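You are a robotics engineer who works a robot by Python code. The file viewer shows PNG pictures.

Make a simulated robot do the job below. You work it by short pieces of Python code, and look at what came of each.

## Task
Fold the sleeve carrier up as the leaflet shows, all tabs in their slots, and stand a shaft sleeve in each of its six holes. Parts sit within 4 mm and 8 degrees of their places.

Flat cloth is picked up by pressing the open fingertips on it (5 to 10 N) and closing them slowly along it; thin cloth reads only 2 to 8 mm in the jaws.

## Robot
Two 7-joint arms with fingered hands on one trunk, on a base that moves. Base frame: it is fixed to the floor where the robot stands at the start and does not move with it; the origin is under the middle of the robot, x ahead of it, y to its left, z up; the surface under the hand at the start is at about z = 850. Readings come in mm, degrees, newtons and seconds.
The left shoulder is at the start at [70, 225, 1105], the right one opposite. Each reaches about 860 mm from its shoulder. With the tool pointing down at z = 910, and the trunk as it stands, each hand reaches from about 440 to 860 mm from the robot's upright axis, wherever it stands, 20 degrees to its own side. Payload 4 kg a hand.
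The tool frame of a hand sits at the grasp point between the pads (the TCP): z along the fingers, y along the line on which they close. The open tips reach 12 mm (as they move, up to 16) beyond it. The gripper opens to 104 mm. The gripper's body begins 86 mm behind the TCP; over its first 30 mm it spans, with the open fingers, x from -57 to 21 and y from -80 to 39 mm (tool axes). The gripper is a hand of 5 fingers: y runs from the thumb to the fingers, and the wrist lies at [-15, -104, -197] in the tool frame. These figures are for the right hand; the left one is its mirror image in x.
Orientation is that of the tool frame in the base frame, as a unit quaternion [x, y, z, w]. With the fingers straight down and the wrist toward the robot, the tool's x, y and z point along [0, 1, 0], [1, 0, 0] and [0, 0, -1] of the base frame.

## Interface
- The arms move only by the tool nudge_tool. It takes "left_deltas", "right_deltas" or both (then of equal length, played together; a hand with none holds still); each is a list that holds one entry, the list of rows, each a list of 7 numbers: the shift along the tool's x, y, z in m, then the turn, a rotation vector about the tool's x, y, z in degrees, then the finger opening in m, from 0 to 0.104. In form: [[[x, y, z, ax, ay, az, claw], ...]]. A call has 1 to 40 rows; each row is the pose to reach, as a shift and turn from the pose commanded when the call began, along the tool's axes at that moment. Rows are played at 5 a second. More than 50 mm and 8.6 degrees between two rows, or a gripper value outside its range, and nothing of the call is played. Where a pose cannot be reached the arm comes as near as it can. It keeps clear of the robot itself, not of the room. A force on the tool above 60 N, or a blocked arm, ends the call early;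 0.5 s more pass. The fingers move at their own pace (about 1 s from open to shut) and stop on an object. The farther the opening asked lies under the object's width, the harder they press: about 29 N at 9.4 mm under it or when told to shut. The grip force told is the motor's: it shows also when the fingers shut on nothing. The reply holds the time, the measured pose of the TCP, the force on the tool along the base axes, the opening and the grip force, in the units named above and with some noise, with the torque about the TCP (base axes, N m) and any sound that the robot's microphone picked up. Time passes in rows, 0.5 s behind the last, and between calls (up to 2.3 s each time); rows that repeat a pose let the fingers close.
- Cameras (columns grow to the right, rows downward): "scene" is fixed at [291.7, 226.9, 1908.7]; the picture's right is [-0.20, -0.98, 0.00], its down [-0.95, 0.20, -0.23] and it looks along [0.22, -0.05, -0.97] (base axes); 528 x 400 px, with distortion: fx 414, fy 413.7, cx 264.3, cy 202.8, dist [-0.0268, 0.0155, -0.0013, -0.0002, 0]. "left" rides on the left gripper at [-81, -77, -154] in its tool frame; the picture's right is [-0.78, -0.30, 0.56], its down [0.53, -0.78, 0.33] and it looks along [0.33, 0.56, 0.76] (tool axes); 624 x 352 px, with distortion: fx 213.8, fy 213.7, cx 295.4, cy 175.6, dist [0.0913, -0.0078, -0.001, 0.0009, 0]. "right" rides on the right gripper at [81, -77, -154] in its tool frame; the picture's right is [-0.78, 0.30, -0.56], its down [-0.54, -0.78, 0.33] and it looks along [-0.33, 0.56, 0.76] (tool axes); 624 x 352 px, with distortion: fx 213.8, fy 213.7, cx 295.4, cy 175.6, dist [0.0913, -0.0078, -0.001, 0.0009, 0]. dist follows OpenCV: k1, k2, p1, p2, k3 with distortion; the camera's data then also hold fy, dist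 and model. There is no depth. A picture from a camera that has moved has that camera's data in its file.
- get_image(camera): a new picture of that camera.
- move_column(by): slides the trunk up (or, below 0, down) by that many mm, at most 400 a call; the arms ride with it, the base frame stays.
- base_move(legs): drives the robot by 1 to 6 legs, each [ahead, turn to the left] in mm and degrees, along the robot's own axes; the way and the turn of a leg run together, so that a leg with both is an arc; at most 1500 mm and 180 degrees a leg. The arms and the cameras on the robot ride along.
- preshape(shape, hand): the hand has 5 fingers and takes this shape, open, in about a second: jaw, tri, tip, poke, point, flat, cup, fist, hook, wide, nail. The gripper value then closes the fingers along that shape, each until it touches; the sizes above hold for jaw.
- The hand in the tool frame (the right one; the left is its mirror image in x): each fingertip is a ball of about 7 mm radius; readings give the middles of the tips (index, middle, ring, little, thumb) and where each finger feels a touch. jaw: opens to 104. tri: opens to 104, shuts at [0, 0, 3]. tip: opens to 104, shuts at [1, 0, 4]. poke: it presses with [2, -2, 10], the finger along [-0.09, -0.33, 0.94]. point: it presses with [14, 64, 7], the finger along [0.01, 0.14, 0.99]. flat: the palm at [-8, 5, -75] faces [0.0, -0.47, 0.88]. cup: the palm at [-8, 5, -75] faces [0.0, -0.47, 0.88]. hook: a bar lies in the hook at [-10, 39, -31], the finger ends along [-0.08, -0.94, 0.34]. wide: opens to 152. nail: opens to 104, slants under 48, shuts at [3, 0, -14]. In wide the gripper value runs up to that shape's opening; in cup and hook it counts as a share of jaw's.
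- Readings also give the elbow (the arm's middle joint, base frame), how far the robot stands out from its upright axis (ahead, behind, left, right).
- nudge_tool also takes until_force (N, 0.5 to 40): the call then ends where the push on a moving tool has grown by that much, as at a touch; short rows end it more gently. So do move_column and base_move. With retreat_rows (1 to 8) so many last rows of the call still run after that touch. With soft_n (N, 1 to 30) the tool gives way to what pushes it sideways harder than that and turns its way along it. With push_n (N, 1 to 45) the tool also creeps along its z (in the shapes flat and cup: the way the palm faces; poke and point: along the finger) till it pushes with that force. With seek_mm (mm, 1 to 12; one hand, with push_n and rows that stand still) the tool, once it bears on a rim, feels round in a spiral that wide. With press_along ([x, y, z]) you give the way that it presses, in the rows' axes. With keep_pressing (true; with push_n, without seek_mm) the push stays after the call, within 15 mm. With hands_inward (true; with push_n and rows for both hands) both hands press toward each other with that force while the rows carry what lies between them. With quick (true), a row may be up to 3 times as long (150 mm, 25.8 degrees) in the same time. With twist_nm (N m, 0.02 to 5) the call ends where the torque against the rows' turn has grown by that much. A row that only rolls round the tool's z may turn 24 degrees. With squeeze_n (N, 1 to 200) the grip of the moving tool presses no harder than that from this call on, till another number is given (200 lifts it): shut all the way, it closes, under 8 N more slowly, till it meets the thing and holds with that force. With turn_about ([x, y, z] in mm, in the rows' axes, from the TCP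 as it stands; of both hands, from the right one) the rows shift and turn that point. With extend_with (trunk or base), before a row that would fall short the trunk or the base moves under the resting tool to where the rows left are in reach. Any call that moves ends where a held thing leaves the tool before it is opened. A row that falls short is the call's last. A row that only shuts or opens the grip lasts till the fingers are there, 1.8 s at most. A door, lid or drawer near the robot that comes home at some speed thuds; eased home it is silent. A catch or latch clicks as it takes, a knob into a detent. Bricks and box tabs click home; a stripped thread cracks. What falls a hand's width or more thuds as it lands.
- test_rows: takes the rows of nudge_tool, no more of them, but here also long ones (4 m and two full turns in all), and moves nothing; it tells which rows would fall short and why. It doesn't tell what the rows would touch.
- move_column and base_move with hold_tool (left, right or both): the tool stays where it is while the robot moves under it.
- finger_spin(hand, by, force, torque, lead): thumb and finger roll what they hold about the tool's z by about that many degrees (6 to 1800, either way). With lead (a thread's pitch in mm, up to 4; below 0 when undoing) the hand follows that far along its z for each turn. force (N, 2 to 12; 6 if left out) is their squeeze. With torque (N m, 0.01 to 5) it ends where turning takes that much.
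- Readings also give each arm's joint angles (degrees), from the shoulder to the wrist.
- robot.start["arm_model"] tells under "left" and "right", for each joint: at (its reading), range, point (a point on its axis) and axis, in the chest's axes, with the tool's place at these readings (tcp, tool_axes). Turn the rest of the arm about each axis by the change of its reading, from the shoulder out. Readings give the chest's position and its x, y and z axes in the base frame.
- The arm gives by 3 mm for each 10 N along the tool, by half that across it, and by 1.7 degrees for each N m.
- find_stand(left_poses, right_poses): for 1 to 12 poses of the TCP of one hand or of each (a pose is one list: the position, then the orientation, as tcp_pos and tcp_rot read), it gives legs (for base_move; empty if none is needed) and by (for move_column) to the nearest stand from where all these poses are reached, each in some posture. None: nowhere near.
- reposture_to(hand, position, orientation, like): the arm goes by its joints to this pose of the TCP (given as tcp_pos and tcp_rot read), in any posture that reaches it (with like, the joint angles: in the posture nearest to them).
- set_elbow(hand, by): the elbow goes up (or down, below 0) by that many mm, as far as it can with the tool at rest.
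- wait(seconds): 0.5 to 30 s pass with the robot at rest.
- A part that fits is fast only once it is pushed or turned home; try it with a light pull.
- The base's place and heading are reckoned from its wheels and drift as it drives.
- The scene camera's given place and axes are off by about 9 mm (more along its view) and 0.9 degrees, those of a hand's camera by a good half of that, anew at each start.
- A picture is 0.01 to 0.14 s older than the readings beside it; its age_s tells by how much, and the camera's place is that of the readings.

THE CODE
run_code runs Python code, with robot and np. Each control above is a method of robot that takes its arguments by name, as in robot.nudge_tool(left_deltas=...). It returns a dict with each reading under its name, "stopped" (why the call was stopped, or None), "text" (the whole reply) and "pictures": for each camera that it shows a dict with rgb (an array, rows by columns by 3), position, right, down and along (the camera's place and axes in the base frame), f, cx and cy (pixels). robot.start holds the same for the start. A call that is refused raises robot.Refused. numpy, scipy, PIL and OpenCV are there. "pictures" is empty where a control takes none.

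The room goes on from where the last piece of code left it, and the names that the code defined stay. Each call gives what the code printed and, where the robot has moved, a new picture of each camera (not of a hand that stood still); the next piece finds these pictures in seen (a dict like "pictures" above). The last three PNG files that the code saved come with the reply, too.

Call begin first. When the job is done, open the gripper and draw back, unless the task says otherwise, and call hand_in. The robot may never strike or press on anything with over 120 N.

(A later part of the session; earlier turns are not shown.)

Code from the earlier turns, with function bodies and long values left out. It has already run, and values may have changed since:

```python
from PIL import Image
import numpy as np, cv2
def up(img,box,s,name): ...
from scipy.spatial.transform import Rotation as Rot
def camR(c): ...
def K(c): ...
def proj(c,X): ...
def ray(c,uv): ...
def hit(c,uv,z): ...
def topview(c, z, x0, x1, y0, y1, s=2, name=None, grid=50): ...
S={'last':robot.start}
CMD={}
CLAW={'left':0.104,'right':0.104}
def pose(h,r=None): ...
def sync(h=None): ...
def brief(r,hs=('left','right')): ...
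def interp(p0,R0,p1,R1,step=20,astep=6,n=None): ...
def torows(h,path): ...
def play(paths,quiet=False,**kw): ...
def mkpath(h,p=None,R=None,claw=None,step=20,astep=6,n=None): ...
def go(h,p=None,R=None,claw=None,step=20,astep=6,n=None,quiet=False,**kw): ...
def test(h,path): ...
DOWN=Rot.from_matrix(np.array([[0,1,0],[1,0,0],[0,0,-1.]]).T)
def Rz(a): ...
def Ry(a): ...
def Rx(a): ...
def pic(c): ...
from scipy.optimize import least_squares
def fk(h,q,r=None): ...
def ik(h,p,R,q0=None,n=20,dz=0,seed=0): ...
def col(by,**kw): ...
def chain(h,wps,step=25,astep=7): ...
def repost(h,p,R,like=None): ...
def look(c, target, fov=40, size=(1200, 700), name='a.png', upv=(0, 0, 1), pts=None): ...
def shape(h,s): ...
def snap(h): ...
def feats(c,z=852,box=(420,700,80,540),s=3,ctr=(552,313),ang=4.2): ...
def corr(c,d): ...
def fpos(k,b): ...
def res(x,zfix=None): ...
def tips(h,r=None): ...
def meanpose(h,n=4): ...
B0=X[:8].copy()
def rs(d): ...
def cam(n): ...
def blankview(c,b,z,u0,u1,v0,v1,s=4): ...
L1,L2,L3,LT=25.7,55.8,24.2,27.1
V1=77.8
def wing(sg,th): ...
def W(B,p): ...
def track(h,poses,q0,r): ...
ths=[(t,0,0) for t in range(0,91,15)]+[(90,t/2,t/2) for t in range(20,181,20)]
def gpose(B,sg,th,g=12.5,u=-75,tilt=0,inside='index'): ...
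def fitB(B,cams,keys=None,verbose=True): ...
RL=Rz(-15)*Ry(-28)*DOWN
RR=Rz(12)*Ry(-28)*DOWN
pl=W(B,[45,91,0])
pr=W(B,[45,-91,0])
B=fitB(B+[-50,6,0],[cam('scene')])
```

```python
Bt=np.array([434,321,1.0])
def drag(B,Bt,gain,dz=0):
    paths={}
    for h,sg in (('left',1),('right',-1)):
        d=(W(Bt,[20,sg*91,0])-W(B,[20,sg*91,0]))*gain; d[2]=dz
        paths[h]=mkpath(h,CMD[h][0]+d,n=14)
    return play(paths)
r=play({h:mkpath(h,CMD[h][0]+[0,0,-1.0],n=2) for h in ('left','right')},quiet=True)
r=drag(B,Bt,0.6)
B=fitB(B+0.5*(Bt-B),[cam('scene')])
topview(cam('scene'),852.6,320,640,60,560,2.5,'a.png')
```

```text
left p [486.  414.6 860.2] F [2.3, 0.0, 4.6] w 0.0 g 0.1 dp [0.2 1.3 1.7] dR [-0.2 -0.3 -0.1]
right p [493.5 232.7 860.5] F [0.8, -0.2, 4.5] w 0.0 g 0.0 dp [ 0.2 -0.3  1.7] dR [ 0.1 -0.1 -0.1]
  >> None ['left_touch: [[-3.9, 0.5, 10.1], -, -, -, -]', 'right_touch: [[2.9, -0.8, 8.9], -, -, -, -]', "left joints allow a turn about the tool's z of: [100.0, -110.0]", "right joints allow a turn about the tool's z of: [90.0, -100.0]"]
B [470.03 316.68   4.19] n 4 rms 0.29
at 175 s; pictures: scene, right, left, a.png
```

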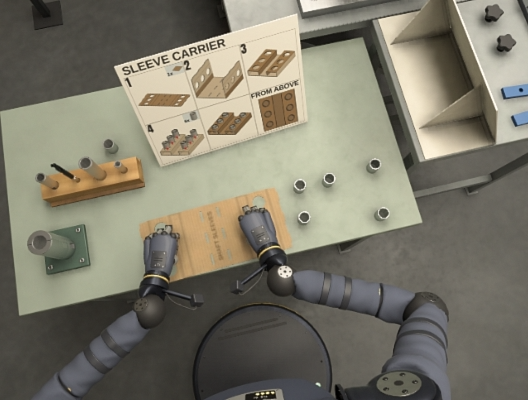

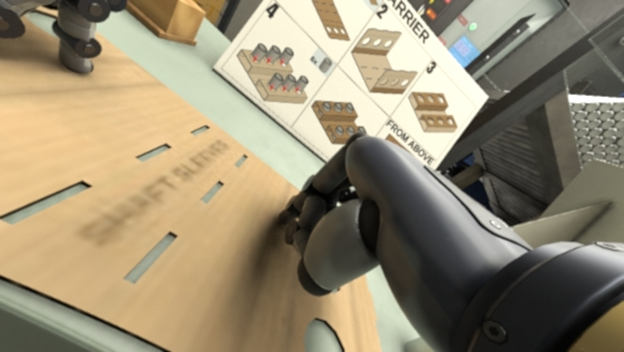

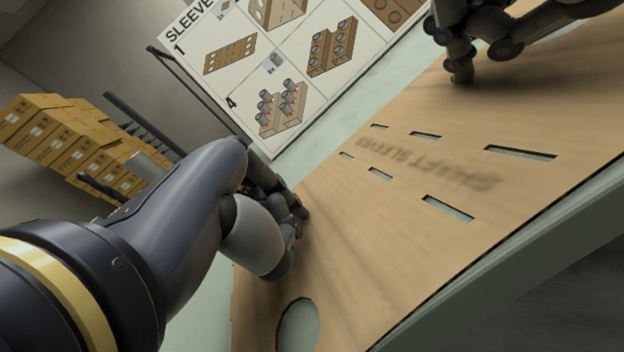

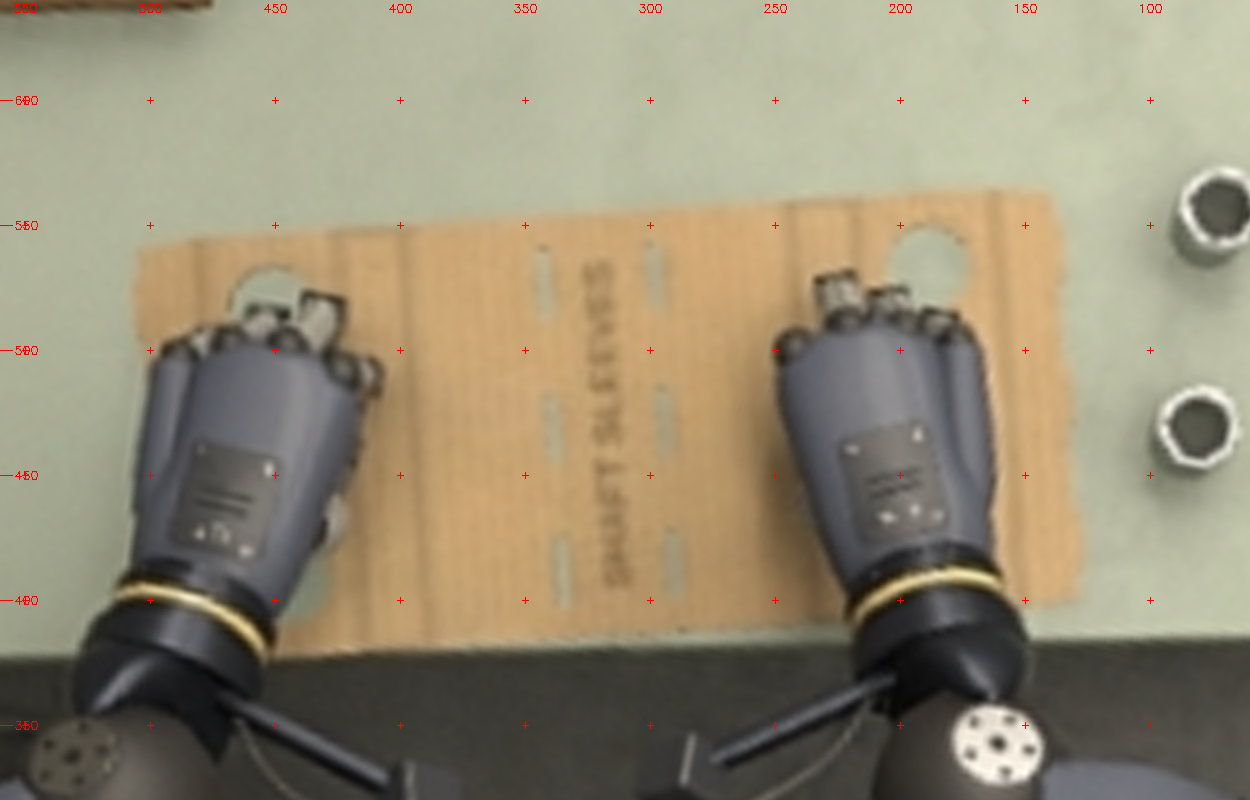

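```python
Bq=Bt.copy(); Bq[2]-=0.8
r=drag(B,Bq,1.0)
B=fitB(B+0.8*(Bt-B),[cam('scene')])
topview(cam('scene'),852.6,320,640,60,560,2.5,'a.png')
```

```text
left p [456.4 417.6 859.9] F [1.7, -0.1, 5.6] w 0.0 g 0.0 dp [0.3 1.2 1.4] dR [-0.2 -0.3 -0.1]
right p [451.4 235.3 860.5] F [0.4, 0.1, 5.0] w 0.0 g 0.0 dp [ 0.4 -0.3  1.7] dR [ 0.1 -0.1 -0.1]
  >> None ['left_touch: [[-3.1, -4.0, 8.0], -, -, -, -]', 'right_touch: [[2.4, -2.4, 8.0], -, -, -, -]', "left joints allow a turn about the tool's z of: [100.0, -110.0]", "right joints allow a turn about the tool's z of: [90.0, -110.0]"]
B [4.3582e+02 3.1986e+02 4.3000e-01] n 3 rms 0.48
at 178 s; pictures: scene, right, left, a.png
```

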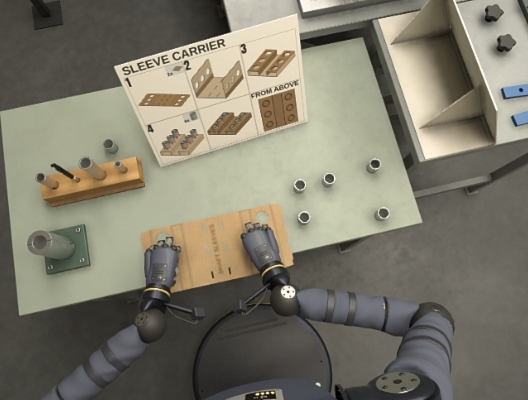

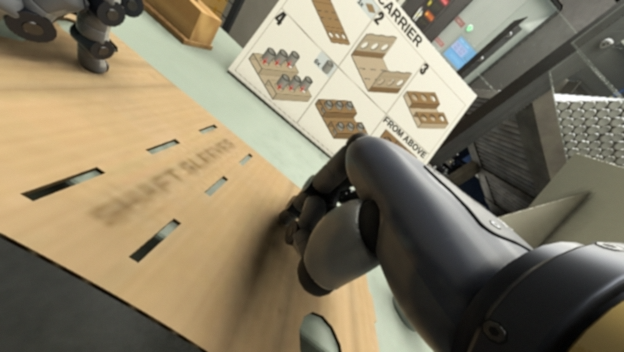

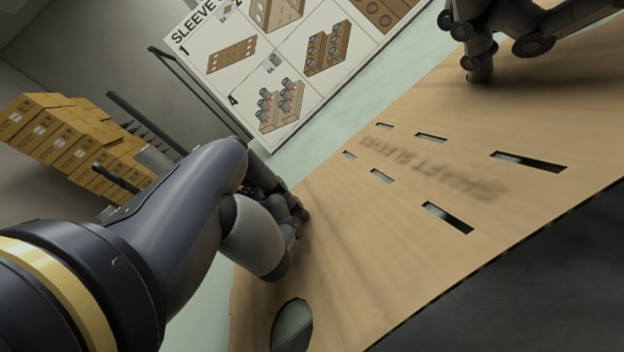

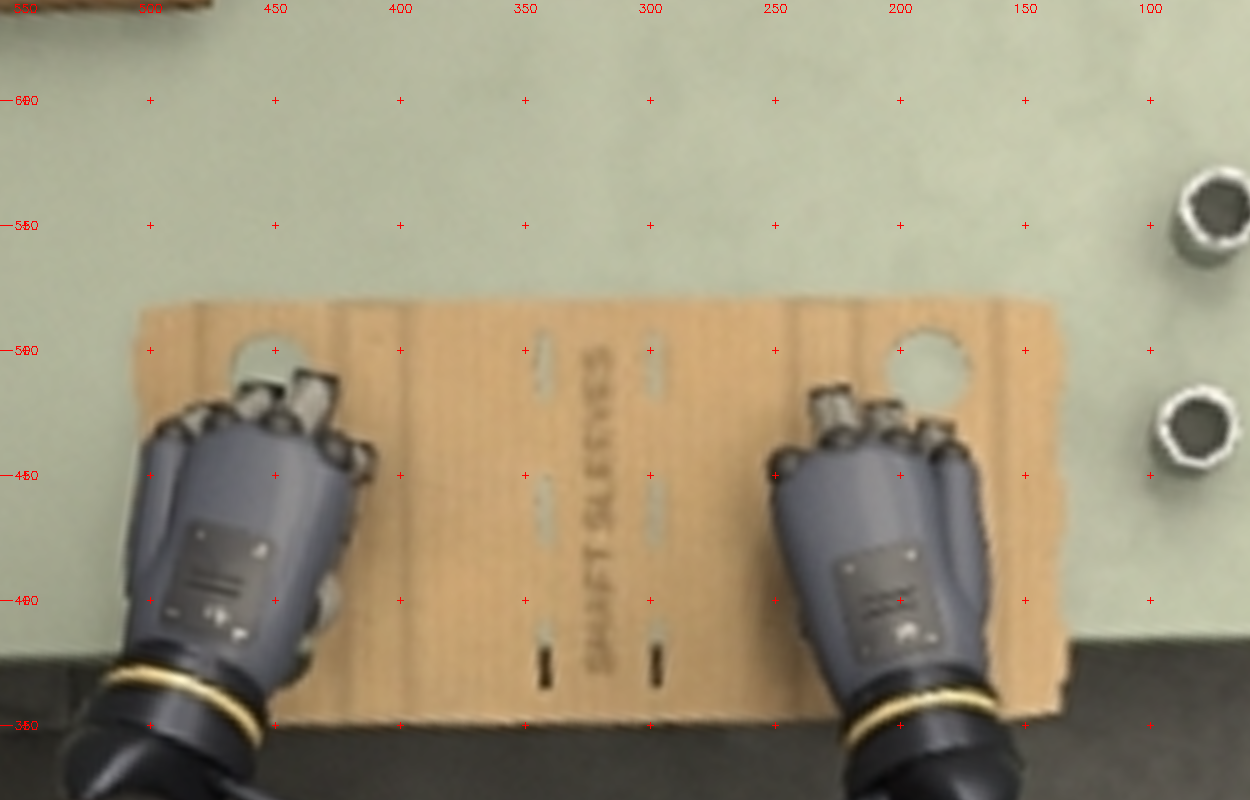

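```python
np.set_printoptions(suppress=True,linewidth=160)
r=play({h:mkpath(h,CMD[h][0]+[0,0,20],n=4) for h in ('left','right')},quiet=True)
r=play({'left':mkpath('left',[560,470,1030],n=10),'right':mkpath('right',[560,130,1030],n=10)},quiet=True)
csA=cam('scene')
BS=fitB(B,[csA])
r=robot.base_move(legs=[[-180,0]]); S['last']=r; sync(); brief(r); print(r['robot x, y, heading'])
r=col(-50)
shape('left','tip'); shape('right','tip')
print(S['last']['chest position'])
def gpose(B,sg,th,g=12.5,u=-75,tilt=0,inside='thumb'):
    P1,P2,P3,d,n=wing(sg,th)
    p=P3+g*d+[u,0,0]; y=n if inside=='index' else -n; z=np.array([1.,0,0])*np.cos(np.radians(tilt))-d*np.sin(np.radians(tilt)); x=np.cross(y,z)
    return W(B,p),Rz(B[2])*Rot.from_matrix(np.array([x,y,z]).T)
for h,sg,q0 in (('right',-1,[9,19,-38,108,150,63,47]),('left',1,[9,19,-38,108,150,63,47])):
    poses=[gpose(B,sg,t) for t in ths]
    o=track(h,poses,q0,S['last']); print(h,'maxerr',round(max(a[1] for a in o),1))
    for i in (0,3,6,10,13,15): print(o[i][0].round(),o[i][2].round())
```

```text
B [435.45 320.06   0.74] n 9 rms 0.2
left p [ 377.   467.6 1031.4] F [0.1, 0.8, 0.0] w 0.0 g 0.1 dp [0. 0. 0.] dR [0. 0. 0.]
right p [ 379.7  126.7 1031.4] F [0.0, 0.2, -0.1] w 0.0 g 0.1 dp [0. 0. 0.] dR [0. 0. 0.]
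[-171.5, 286.4, 0.8]
left p [377.4 468.3 980.6] F [0.2, -0.5, 0.9] w 0.0 g 0.1 dp [0. 0. 0.] dR [0. 0. 0.]
right p [379.6 126.2 980.3] F [0.1, 0.1, 0.3] w 0.0 g 0.0 dp [0. 0. 0.] dR [0. 0. 0.]
left tip 92.3 [[0.3, 57.0, 1.7], [9.5, -3.1, -47.2], [25.0, -7.2, -54.8], [37.2, -8.0, -62.6], [0.2, -56.5, 1.9]]
right tip 95.9 [[0.1, 54.2, 3.2], [-9.1, -3.8, -47.7], [-25.4, -7.5, -56.4], [-36.7, -9.0, -62.0], [-0.1, -57.0, 2.2]]
[-170.8, 287.7, 1228.3]
right maxerr 0.0
[  3.  21. -37. 112. 161.  62.  48.] [-66. -43. 917.]
[ 11.  11. -49. 108. 133.  90.  20.] [-19.  18. 910.]
[ 17.   1. -60.  89. 105.  98.  -6.] [  9.  75. 916.]
[ 21.   9. -72.  73.  74.  86. -53.] [ 29.  33. 924.]
[ 24.  23. -76.  85.  71.  53. -98.] [ 34. -47. 946.]
[  27.   30.  -77.   97.  103.   33. -155.] [ 44. -81. 967.]
left maxerr 5.8
[  3.  31. -38. 113. 164.  58.  54.] [-76. 673. 940.]
[ 13.  21. -49. 113. 140.  89.  23.] [-25. 619. 925.]
[ 18.  10. -61.  96. 110.  98.  -6.] [  3. 557. 919.]
[ 22.  17. -73.  79.  76.  85. -51.] [ 18. 593. 932.]
[ 25.  31. -77.  88.  71.  55. -93.] [ 21. 667. 964.]
[  27.   37.  -76.   99.   96.   31. -146.] [ 21. 700. 986.]
at 188 s; pictures: scene, right, left
```

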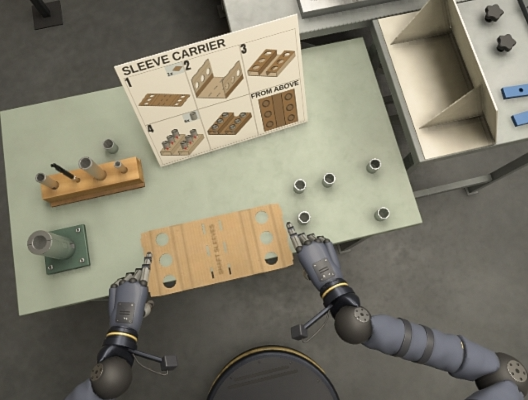

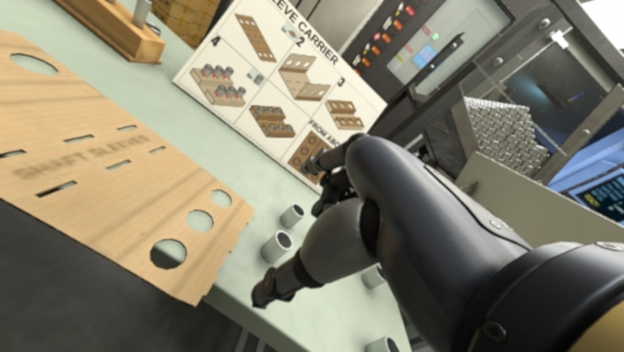

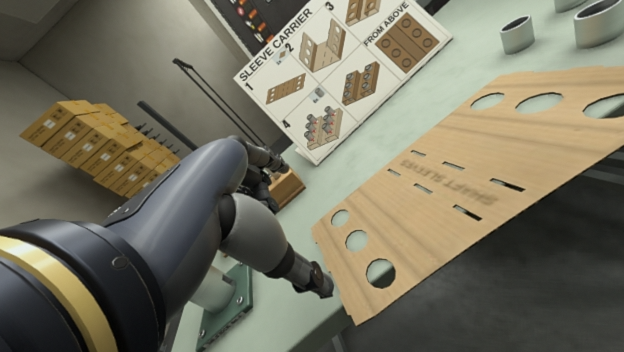

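```python
cs_=[]
for p,R in [([500,400,1000],Rz(-20)*DOWN),([470,350,960],Rz(-40)*DOWN)]:
    go('left',p,R,quiet=True); robot.wait(seconds=0.5); c=cam('left'); cs_.append(c); fitB(B,[c])
go('left',[330,520,1030],Rz(-10)*Ry(-30)*DOWN,quiet=True)
for p,R in [([500,240,1000],Rz(20)*DOWN),([470,290,960],Rz(40)*DOWN)]:
    go('right',p,R,quiet=True); robot.wait(seconds=0.5); c=cam('right'); cs_.append(c); fitB(B,[c])
B=fitB(B,cs_)
print(BS)
```

```text
B [435.3  320.89   0.82] n 9 rms 0.19
B [434.34 318.64   0.76] n 9 rms 0.25
B [434.79 320.27   0.74] n 8 rms 0.46
B [435.87 320.58   0.72] n 9 rms 0.34
B [435.12 320.33   0.62] n 35 rms 1.41
[435.45035183 320.06300383   0.74412272]
at 209 s; pictures: scene, right, left
```

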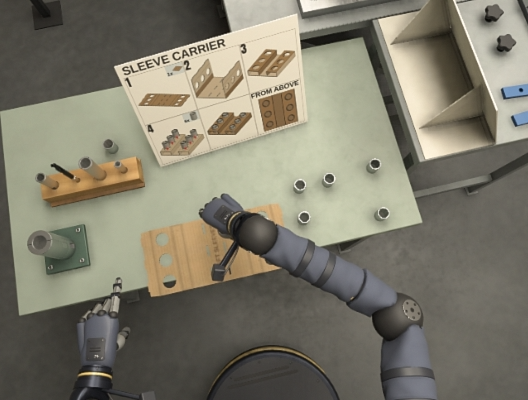

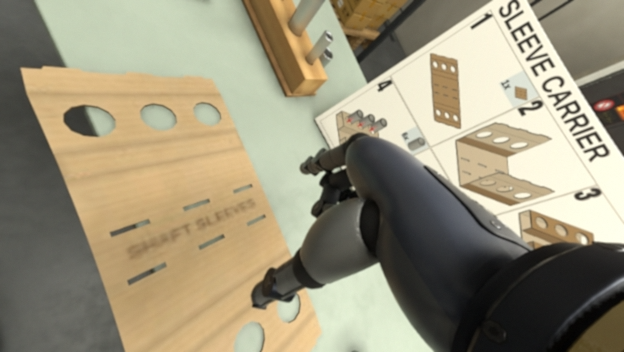

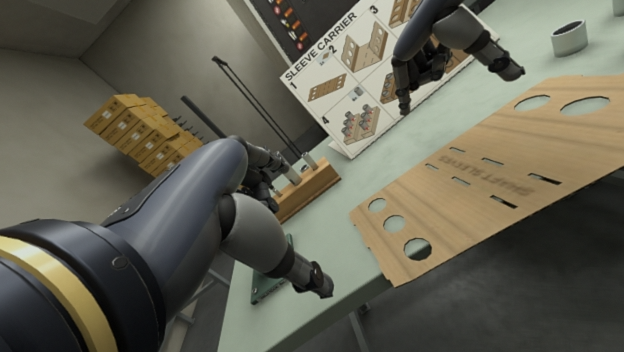

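```python
B=np.array([435.2,320.2,0.74])
def hold(h,B,u,v,yaw,claw=0.06,N=14):
    p=W(B,[u,v,0]); R=Rz(B[2]+yaw)*DOWN
    go(h,[p[0],p[1],max(CMD[h][0][2],885)],R,claw=claw,quiet=True)
    go(h,[p[0],p[1],874],quiet=True)
    go(h,[p[0],p[1],855],step=1.5,until_force=2.0,quiet=True)
    r=play({h:[CMD[h]]*10},push_n=N,keep_pressing=True); return r
shape('right','tri')
r=hold('right',B,20,0,30)
go('left',[200,600,1020],Rz(0)*Ry(-60)*DOWN,claw=0.03)
pS,RS=gpose(B,1,(0,0,0))
qs=ik('left',np.array([230,580,960.]),RS,q0=[3,31,-38,113,160,58,54],n=10)
for q in qs: print(q.round())
```

```text
right tri 100.6 [[7.5, 55.8, 4.1], [-8.6, 51.9, 5.2], [-25.4, -7.5, -56.4], [-36.7, -9.0, -62.0], [0.4, -58.7, 2.1]]
right p [456.9 321.9 864.7] F [0.0, -1.3, 13.2] w 61.2 g 0.1 dp [0. 0. 0.] dR [0. 0. 0.]
  >> None ['left_mean force: [0.24, 0.0, 0.17]', 'right_mean force: [0.69, -0.94, 11.83]', 'right_still pressing with: 14', 'right_touch: [-, [-10.8, 35.3, 12.0], -, -, [2.8, -42.7, 11.8]]', "right joints allow a turn about the tool's z of: [90.0, -70.0]"]
left p [ 295.9  542.2 1028.4] F [-0.7, -0.2, -0.3] w 28.7 g 0.0 dp [ 95.9 -57.8   8.4] dR [ 1.4 21.1 -7.4]
  >> None ['left hand out of reach, approached as far as the arm can: row 3 (row 3: joint 4 at its end (1 is at the shoulder); short by 14.0 mm and 3.0 degrees)', 'right_still pressing with: 14', 'right_touch: [-, [-12.4, 35.3, 11.8], -, -, [3.3, -41.7, 11.6]]', "left joints allow a turn about the tool's z of: [40.0, 0.0]"]
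at 223 s; pictures: scene, right, left
```

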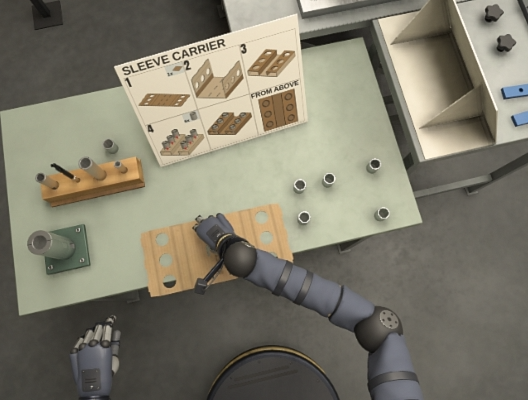

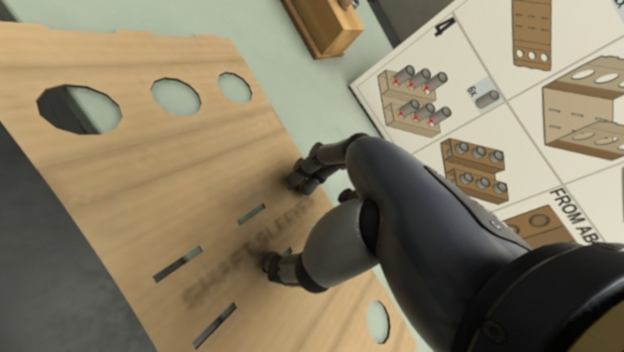

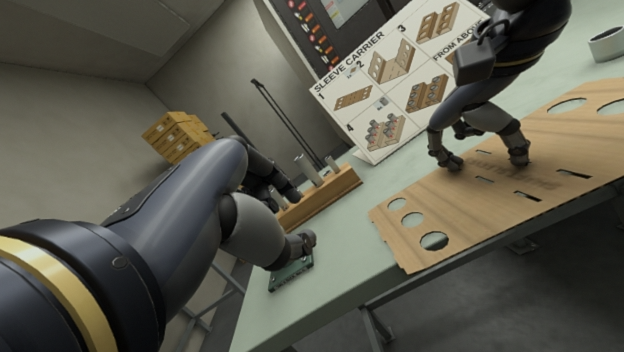

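```python
def play(paths,quiet=False,**kw):
    n=max(len(p) for p in paths.values())
    paths={h:list(p)+[p[-1]]*(n-len(p)) for h,p in paths.items()}
    for i in range(0,n,40):
        a={h+'_deltas':[torows(h,p[i:i+40])] for h,p in paths.items()}
        r=robot.nudge_tool(**a,**kw); S['last']=r
        short='out of reach' in r['text']
        for h,p in paths.items():
            w=p[i:i+40][-1]
            if len(w)>2: CLAW[h]=w[2]
            if r['stopped'] or short or kw.get('push_n') or kw.get('soft_n'): sync(h)
            else: CMD[h]=(np.array(w[0],float),w[1])
        if r['stopped'] or short: break
    if not quiet or short or (r['stopped'] and 'until_force' not in kw): brief(r,tuple(paths))
    if short: raise RuntimeError('short')
    return r
sync('left')
q0=np.array(S['last']['left_joint angles']); print(q0)
pT=np.array([290,520,930.]); RT=Rx(15)*RS
qs=ik('left',pT,RT,q0=[3,31,-38,113,160,58,54],n=8)
for q in qs: print(q.round())
def jpath(h,q0,q1,n=10):
    for t in np.linspace(0,1,n+1):
        p,R,pts=fk(h,q0+(q1-q0)*t); sgn=1 if h=='right' else -1
        print(p.round(),'cam',(p+R.apply([81*sgn,-77,-154])).round(),'wrist',pts[5].round())
jpath('left',q0,qs[0])
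```

```text
[ 10.2  79.4 -36.4 143.4 -14.  -50.7  86.6]
[-12.  23. -22. 134. 160.  72.  25.]
[  1.  41. -40. 134. 162.  80.  47.]
[-20. -12.  -3. 134. -17. -60. 166.]
[  25.   53.  -68.  134.  -13.  -85. -112.]
[ 294.  542. 1028.] cam [ 129.  481. 1099.] wrist [  93.  583. 1116.]
[260. 469. 993.] cam [ 108.  464. 1107.] wrist [  95.  572. 1105.]
[ 223.  401. 1001.] cam [  93.  457. 1128.] wrist [  97.  561. 1094.]
[ 197.  353. 1044.] cam [  87.  465. 1151.] wrist [  98.  550. 1084.]
[ 191.  337. 1104.] cam [  91.  485. 1168.] wrist [  99.  538. 1074.]
[ 208.  356. 1158.] cam [ 100.  512. 1172.] wrist [  99.  528. 1065.]
[ 242.  402. 1184.] cam [ 113.  540. 1162.] wrist [  98.  517. 1056.]
[ 280.  459. 1169.] cam [ 123.  563. 1137.] wrist [  97.  506. 1048.]
[ 308.  508. 1112.] cam [ 131.  577. 1104.] wrist [  96.  496. 1040.]
[ 314.  531. 1025.] cam [ 135.  582. 1065.] wrist [  95.  486. 1033.]
[290. 520. 930.] cam [ 135.  576. 1025.] wrist [  93.  476. 1026.]
at 223 s; pictures: none, as the robot has not moved
```

```python
r=repost('left',pT,RT,[-5,32,-31,134,161,76,36])
p,R=gpose(B,1,(0,0,0),u=-115)
path=chain('left',[(p+[-10,0,10],R),(p,R)],step=15)
test('left',path)
full=[gpose(B,1,t)+(0.02,) for t in [(0,0,0)]+[(t,0,0) for t in range(8,91,8)]+[(90,t/2,t/2) for t in range(8,181,8)]]
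test('left',path[-3:]+full)
```

```text
left p [289.9 520.9 929. ] F [-0.3, 0.3, 0.3] w 30.6 g 0.1 dp [0. 0. 0.] dR [0. 0. 0.]
  >> None ['right_still pressing with: 14', 'right_touch: [-, [-12.0, 36.6, 12.0], -, -, [4.5, -42.2, 10.8]]']
[-6.1, 33.5, -31.4, 134.1, 160.4, 76.5, 37.3] [-120.6, 685.4, 947.0] [-172.8, 287.2, 1227.8]
every row is in reach
left fingertips at the last pose, as now bent (base frame): [[322.0, 489.0, 831.0], [271.0, 480.0, 857.0], [263.0, 464.0, 860.0], [256.0, 452.0, 861.0], [321.0, 489.0, 876.0]]
left hand would fall short: row 4, 29, 30, 31, 32, 33, 34 (row 4: joint 5 at its end (1 is at the shoulder); short by 33.0 mm and 0.0 degrees; another posture of the arm reaches the last pose; with extend_with the robot looks for a place from which the rows are in reach)
left fingertips at the last pose, as now bent (base frame): [[364.0, 317.0, 870.0], [313.0, 343.0, 877.0], [305.0, 347.0, 893.0], [298.0, 349.0, 904.0], [362.0, 362.0, 867.0]]
at 227 s; pictures: scene, left
```

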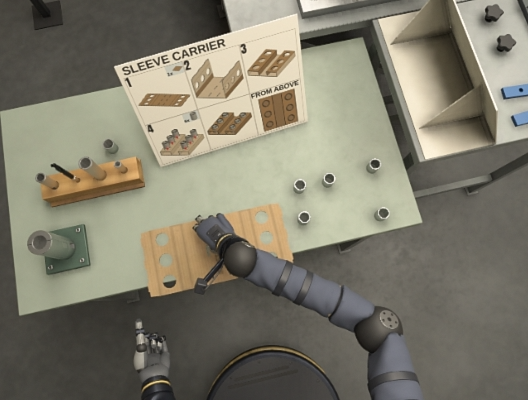

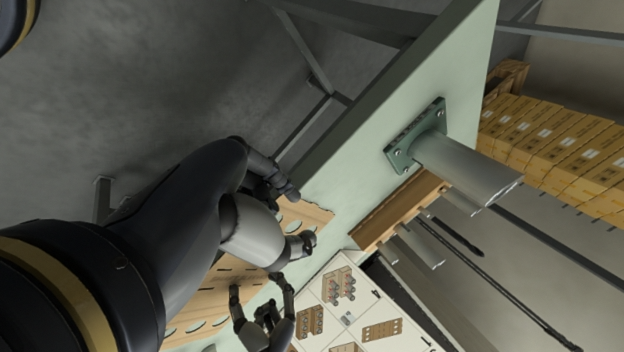

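```python
def rpose(B,sg,a,ahand,off,rad=74,u=-78):
    P1,P2,P3,d,n=wing(sg,(a,0,0)); p=P1+rad*d+off*n+[u,0,0]
    return W(B,p),gpose(B,sg,(ahand,0,0))[1]
p,R=rpose(B,1,0,15,0,u=-115)
r=play({'left':chain('left',[(p+[-5,0,10],R,0.022),(p,R,0.022)],step=15)})
p,R=rpose(B,1,0,15,0)
r=go('left',p,R,step=4,until_force=3); print(r['left_fingertips'])
path=[rpose(B,1,a,15+a*0.8,9.5)+(0.022,) for a in np.arange(-4,31,2.)]
r=play({'left':path+[path[-1]]*4},until_force=8)
print(r['left_ft_torque'])
```

```text
left p [318.9 470.4 852.3] F [-0.2, -0.7, 0.2] w 19.7 g 0.0 dp [ 0.7 -0.1  0.8] dR [-0.1 -0.4 -0. ]
  >> None ['right_still pressing with: 14', 'right_touch: [-, [-10.5, 36.8, 11.7], -, -, [3.5, -43.4, 11.4]]', "left joints allow a turn about the tool's z of: [270.0, -10.0]"]
left p [355.  470.  852.2] F [0.2, 0.8, 0.4] w 19.7 g 0.0 dp [-0.2 -1.   0.7] dR [-0.2 -0.3  0. ]
  >> None ['right_still pressing with: 14', 'right_touch: [[12.0, 37.0, 10.7], [-11.6, 34.2, 11.0], -, -, [4.0, -40.5, 11.6]]', "left joints allow a turn about the tool's z of: [270.0, -10.0]"]
[[0.2, 16.3, 4.3], [9.0, -4.4, -47.3], [25.5, -6.7, -56.4], [36.4, -8.3, -61.8], [0.2, -19.0, 3.1]]
left p [356.3 455.4 897.5] F [-0.4, 1.5, -1.3] w 21.1 g 0.1 dp [ 0.9 -0.9  0.8] dR [-0.3 -0.2 -0.1]
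  >> None ['left_mean force: [0.01, 1.36, -1.95]', 'left_touch: [[-0.5, 11.9, 3.8], -, -, -, -]', 'right_mean force: [-0.75, -0.74, 13.46]', 'right_still pressing with: 14', 'right_touch: [[12.1, 36.7, 11.3], [-12.3, 34.5, 11.8], -, -, [4.3, -42.3, 11.3]]', "left joints allow a turn about the tool's z of: [250.0, -30.0]"]
[-0.01, 0.02, 0.02]
at 237 s; pictures: scene, right, left
```

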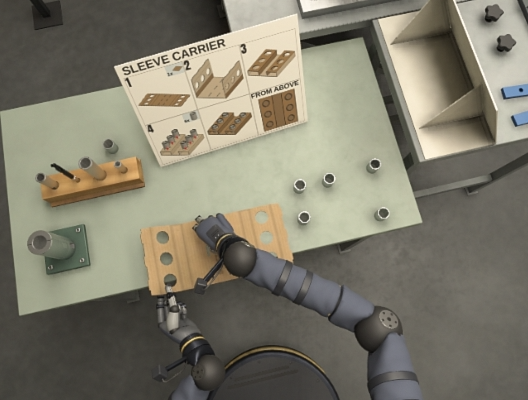

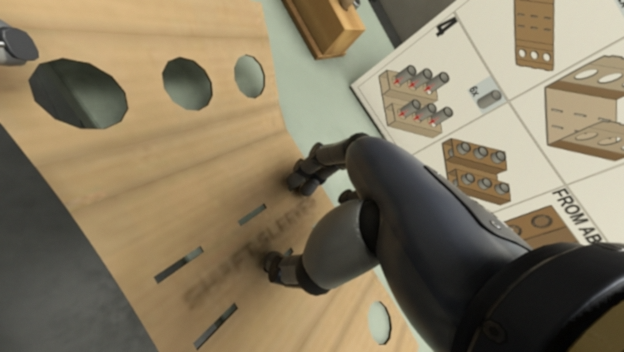

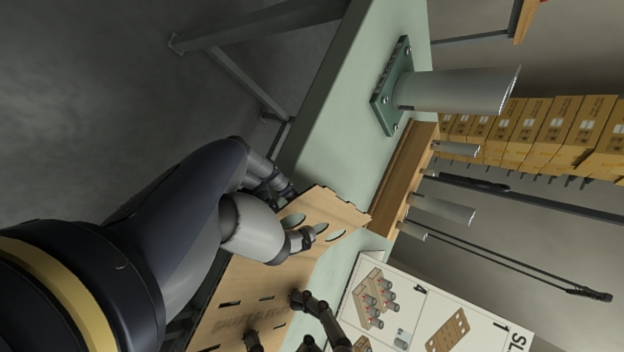

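```python
T=2.5; UH=84.7
def model(B,thL,thR,off=1.25):
    out=[]
    out.append(np.array([[-UH,-V1,off],[UH,-V1,off],[UH,V1,off],[-UH,V1,off],[-UH,-V1,off]]))
    for sg in (1,-1):
        for u0 in (-57.86,0,57.86):
            out.append(np.array([[u0+a*14,sg*22.26+b*2.5,off] for a,b in ((1,1),(1,-1),(-1,-1),(-1,1),(1,1))]))
    for sg,th in ((1,thL),(-1,thR)):
        a=np.radians(np.cumsum(th)); d=[np.array([0,sg*np.cos(t),np.sin(t)]) for t in a]; n=[np.array([0,-sg*np.sin(t),np.cos(t)]) for t in a]
        P1=np.array([0,sg*V1,0.]);P2=P1+L1*d[0];P3=P2+L2*d[1]; e=np.array([1.,0,0])
        f=lambda P,i,pts: np.array([P+u*e+s*d[i]+off*n[i] for u,s in pts])
        out.append(f(P1,0,[(-UH,0),(-UH,L1),(UH,L1),(UH,0)]))
        out.append(f(P2,1,[(-UH,0),(-UH,L2),(UH,L2),(UH,0)]))
        for u0 in (-54.76,0,54.76): out.append(f(P2,1,[(u0+16.9*np.cos(t),28+16.9*np.sin(t)) for t in np.linspace(0,2*np.pi,25)]))
        pts=[(-UH,0),(-82,L3)]
        for u0 in (-57.86,0,57.86): pts+=[(u0-12.5,L3),(u0-11.5,LT),(u0+11.5,LT),(u0+12.5,L3)]
        out.append(f(P3,2,pts+[(82,L3),(UH,0)]))
    return [W(B,o) for o in out]
def draw(v,lines,col=(255,0,0),im=None):
    im=v['rgb'].copy() if im is None else im
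    for L in lines:
        q=proj(v,L)
        if np.isfinite(q).all() and np.abs(q).max()<1e4: cv2.polylines(im,[(q*16).round().astype(np.int32)],False,col,1,cv2.LINE_AA,4)
    return im
def show(c,target,fov,name,thL,thR,size=(1000,750),off=1.25,both=False,upv=(0,0,1)):
    v=look(c,target,fov,size,None,upv=upv); im=draw(v,model(B,thL,thR,off))
    if both: im=np.hstack([v['rgb'],im])
    if name: Image.fromarray(im).save(name)
    return v
cl=cam('left'); cr=cam('right')
show(cl,W(B,[-60,110,20]),60,'a.png',(22,10,0),(0,0,0))
show(cr,W(B,[-10,100,20]),80,'b.png',(22,10,0),(0,0,0))
```

```text
at 237 s; pictures: a.png, b.png
```

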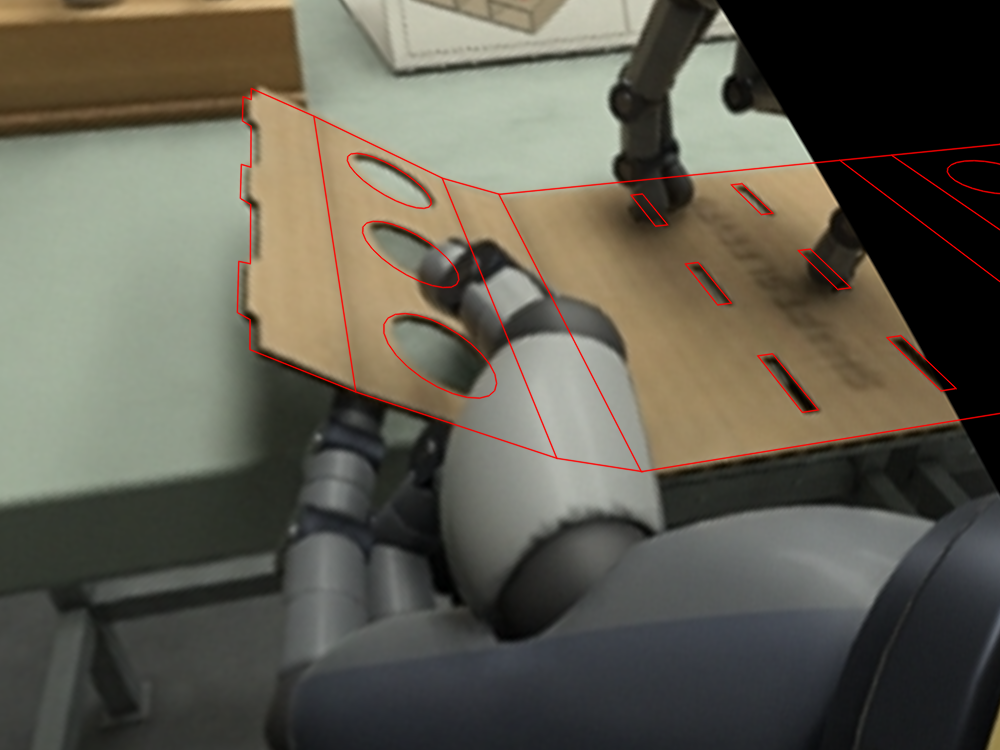

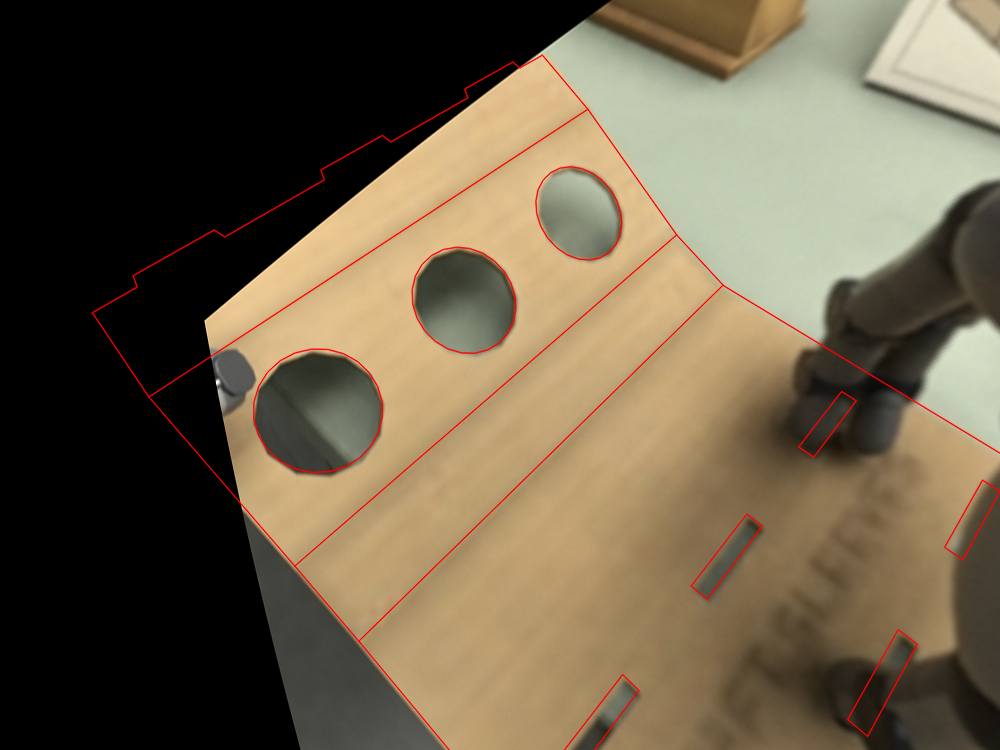

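```python
def mf(r,h): return np.array(r.get(h+'_mean force',r[h+'_contact_force']))
for a0,a1 in ((30,60),(60,92)):
    path=[rpose(B,1,a,15+a*0.8,9.5)+(0.022,) for a in np.arange(a0+2,a1+1,2.)]
    r=play({'left':path+[path[-1]]*4},until_force=8)
cl=cam('left'); cr=cam('right')
show(cl,W(B,[-60,70,50]),60,'a.png',(82,14,0),(0,0,0))
show(cr,W(B,[-10,70,30]),80,'b.png',(82,14,0),(0,0,0))
```

```text
left p [354.6 426.  921.9] F [-0.5, 1.4, -0.1] w 19.5 g 0.0 dp [-1.2  0.2  1.6] dR [-0.2 -0.  -0.2]
  >> None ['left_mean force: [0.18, 1.92, -0.38]', 'left_touch: [[0.6, 12.9, 4.2], -, -, -, -]', 'right_mean force: [-0.6, -0.85, 13.46]', 'right_still pressing with: 14', 'right_touch: [[11.1, 37.3, 10.6], [-12.5, 33.5, 11.5], -, -, [4.4, -42.5, 10.6]]', "left joints allow a turn about the tool's z of: [230.0, -60.0]"]
left p [355.1 383.8 926.3] F [0.6, 3.0, 0.7] w 21.1 g 0.1 dp [-1.3 -1.1  1.2] dR [-0.3 -0.2 -0.2]
  >> None ['left_mean force: [0.94, 1.66, 0.49]', 'left_touch: [[0.6, 12.0, 4.1], -, -, -, -]', 'right_mean force: [-0.6, -0.63, 13.25]', 'right_still pressing with: 14', 'right_touch: [[12.3, 39.0, 11.4], [-11.6, 33.4, 10.6], -, -, [3.4, -42.8, 10.8]]', "left joints allow a turn about the tool's z of: [200.0, -90.0]"]
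at 245 s; pictures: scene, left, a.png, b.png
```

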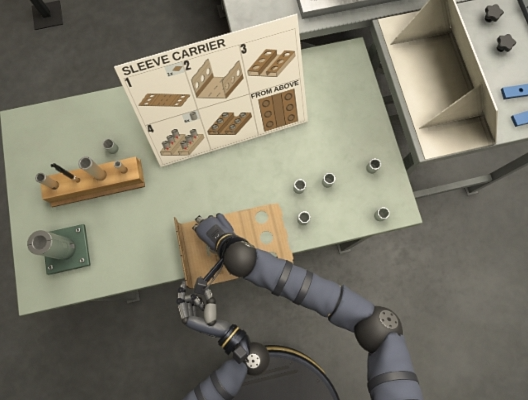

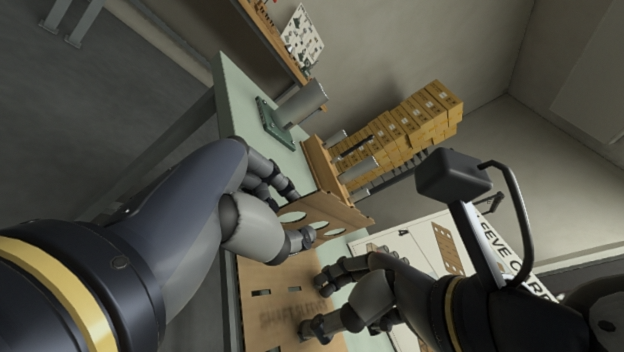

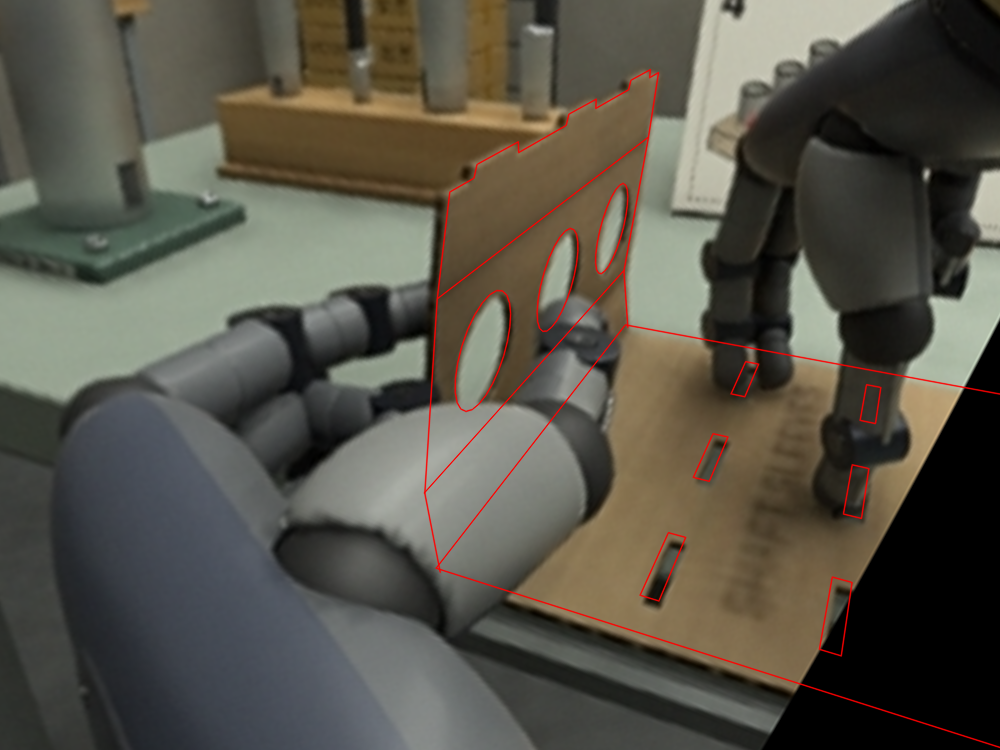

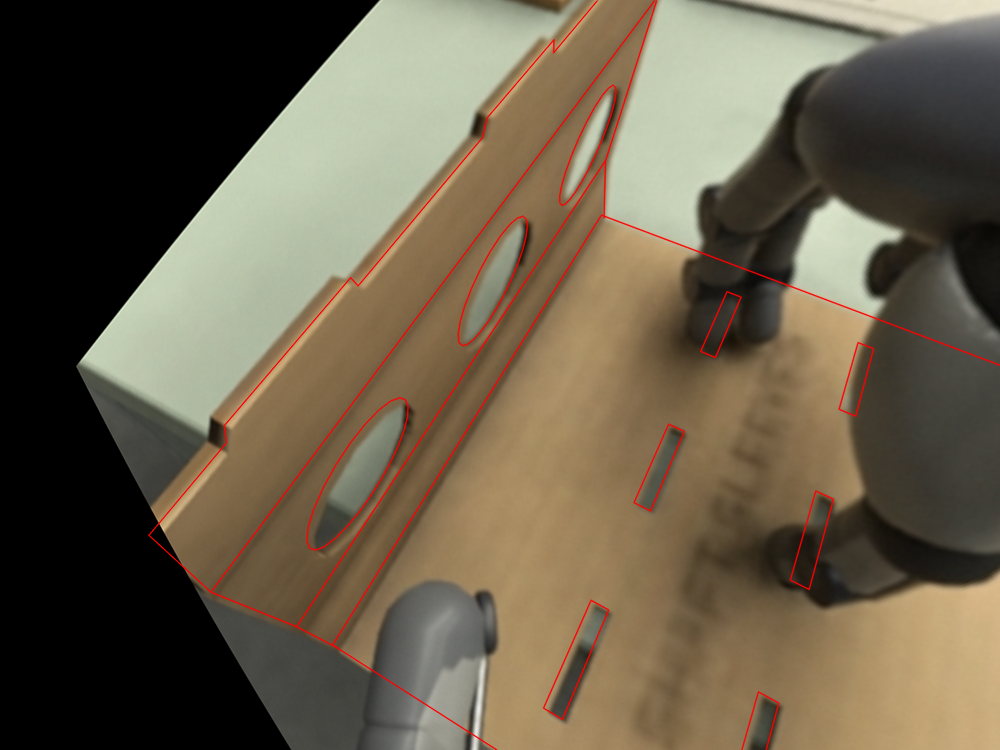

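```python
path=[rpose(B,1,a,15+a*0.8,9.5)+(0.04,) for a in np.arange(92,57,-3.)]
r=play({'left':path+[path[-1]]*4},until_force=8)
cl=cam('left'); cr=cam('right')
show(cl,W(B,[-60,90,50]),60,'a.png',(62,0,0),(0,0,0))
show(cr,W(B,[-10,90,30]),80,'b.png',(62,0,0),(0,0,0))
```

```text
left p [355.  425.8 921.2] F [-0.3, -0.3, 1.5] w 38.9 g 0.1 dp [-0.8 -1.2  1.4] dR [-0.  -0.3 -0.2]
  >> None ['left_mean force: [-0.25, -0.09, -0.33]', 'right_mean force: [-0.02, -0.2, 14.42]', 'right_still pressing with: 14', 'right_touch: [[12.6, 37.9, 11.2], [-11.8, 34.0, 11.2], -, -, [3.4, -41.4, 10.9]]', "left joints allow a turn about the tool's z of: [230.0, -60.0]"]
at 249 s; pictures: scene, left, a.png, b.png
```

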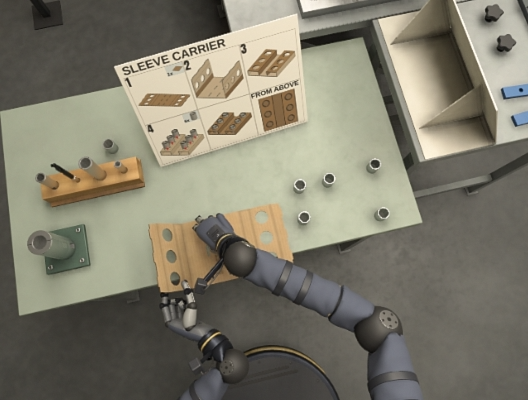

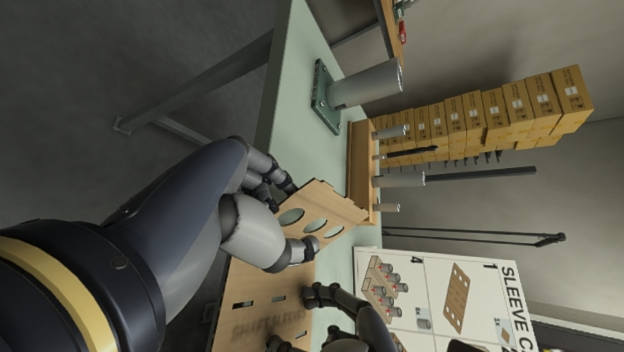

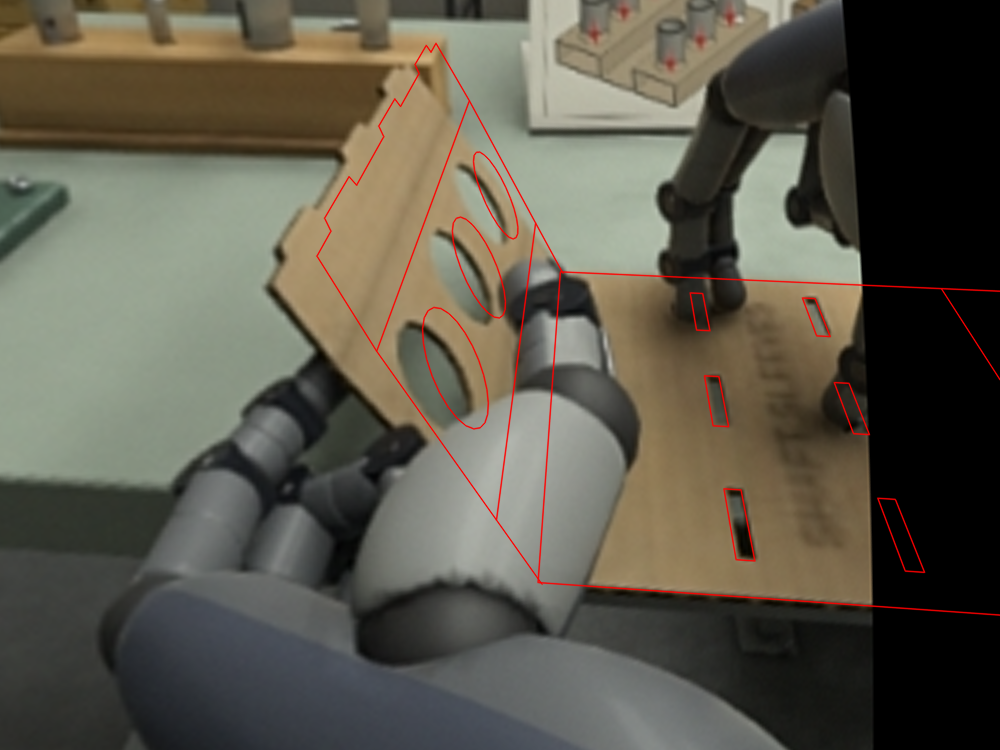

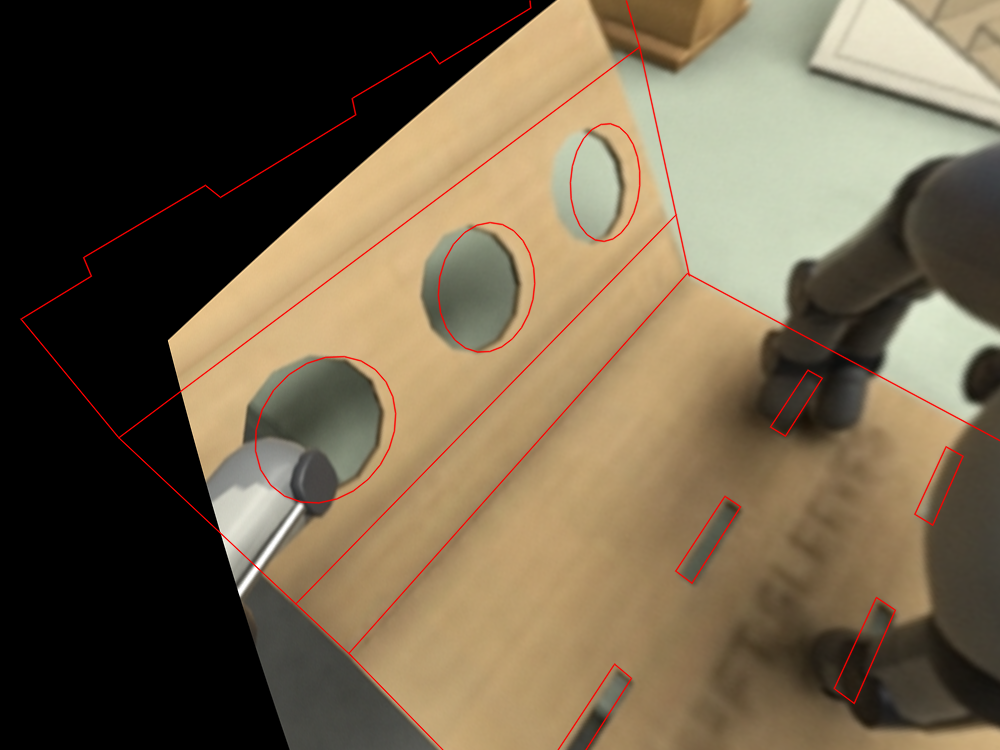

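```python
def lerp_th(keys,step=7):
    out=[]
    for a,b in zip(keys[:-1],keys[1:]):
        a=np.array(a,float);b=np.array(b,float); n=max(1,int(np.ceil(max(abs((b-a).sum()),np.abs(b-a)[:3].max()*1.3)/step)))
        out+=[a+(b-a)*(i+1)/n for i in range(n)]
    return out
def gp(B,sg,t,g=13,u=-76,dv=0,dz=0):
    p,R=gpose(B,sg,t[:3],g,u); lag=t[3] if len(t)>3 else 0
    return p+Rz(B[2]).apply([0,dv,dz]),Rz(B[2])*Rx(sg*lag)*Rz(-B[2])*R
keys=[(54,0,0,0),(70,30,30,15),(75,30,104,15),(104,30,104,15),(90,82,98,10),(90,90,90,8)]
tt=lerp_th(keys,7.5); print(len(tt))
test('left',[gp(B,1,t)+(0.04,) for t in tt])
print(np.array(tt).round()[-16:])
print(S['last']['left_joint angles'])
```

```text
44
Traceback (most recent call last):
  File "code38", line 13, in <module>
    test('left',[gp(B,1,t)+(0.04,) for t in tt])
    ~~~~^^^^^^^^^^^^^^^^^^^^^^^^^^^^^^^^^^^^^^^^
  File "code3", line 50, in test
    r=robot.test_rows(**{h+'_deltas':[torows(h,path)]}); print(r['text'])
Refused: the rows must be a list of 1 to 40 entries
at 249 s; pictures: none, as the robot has not moved
```

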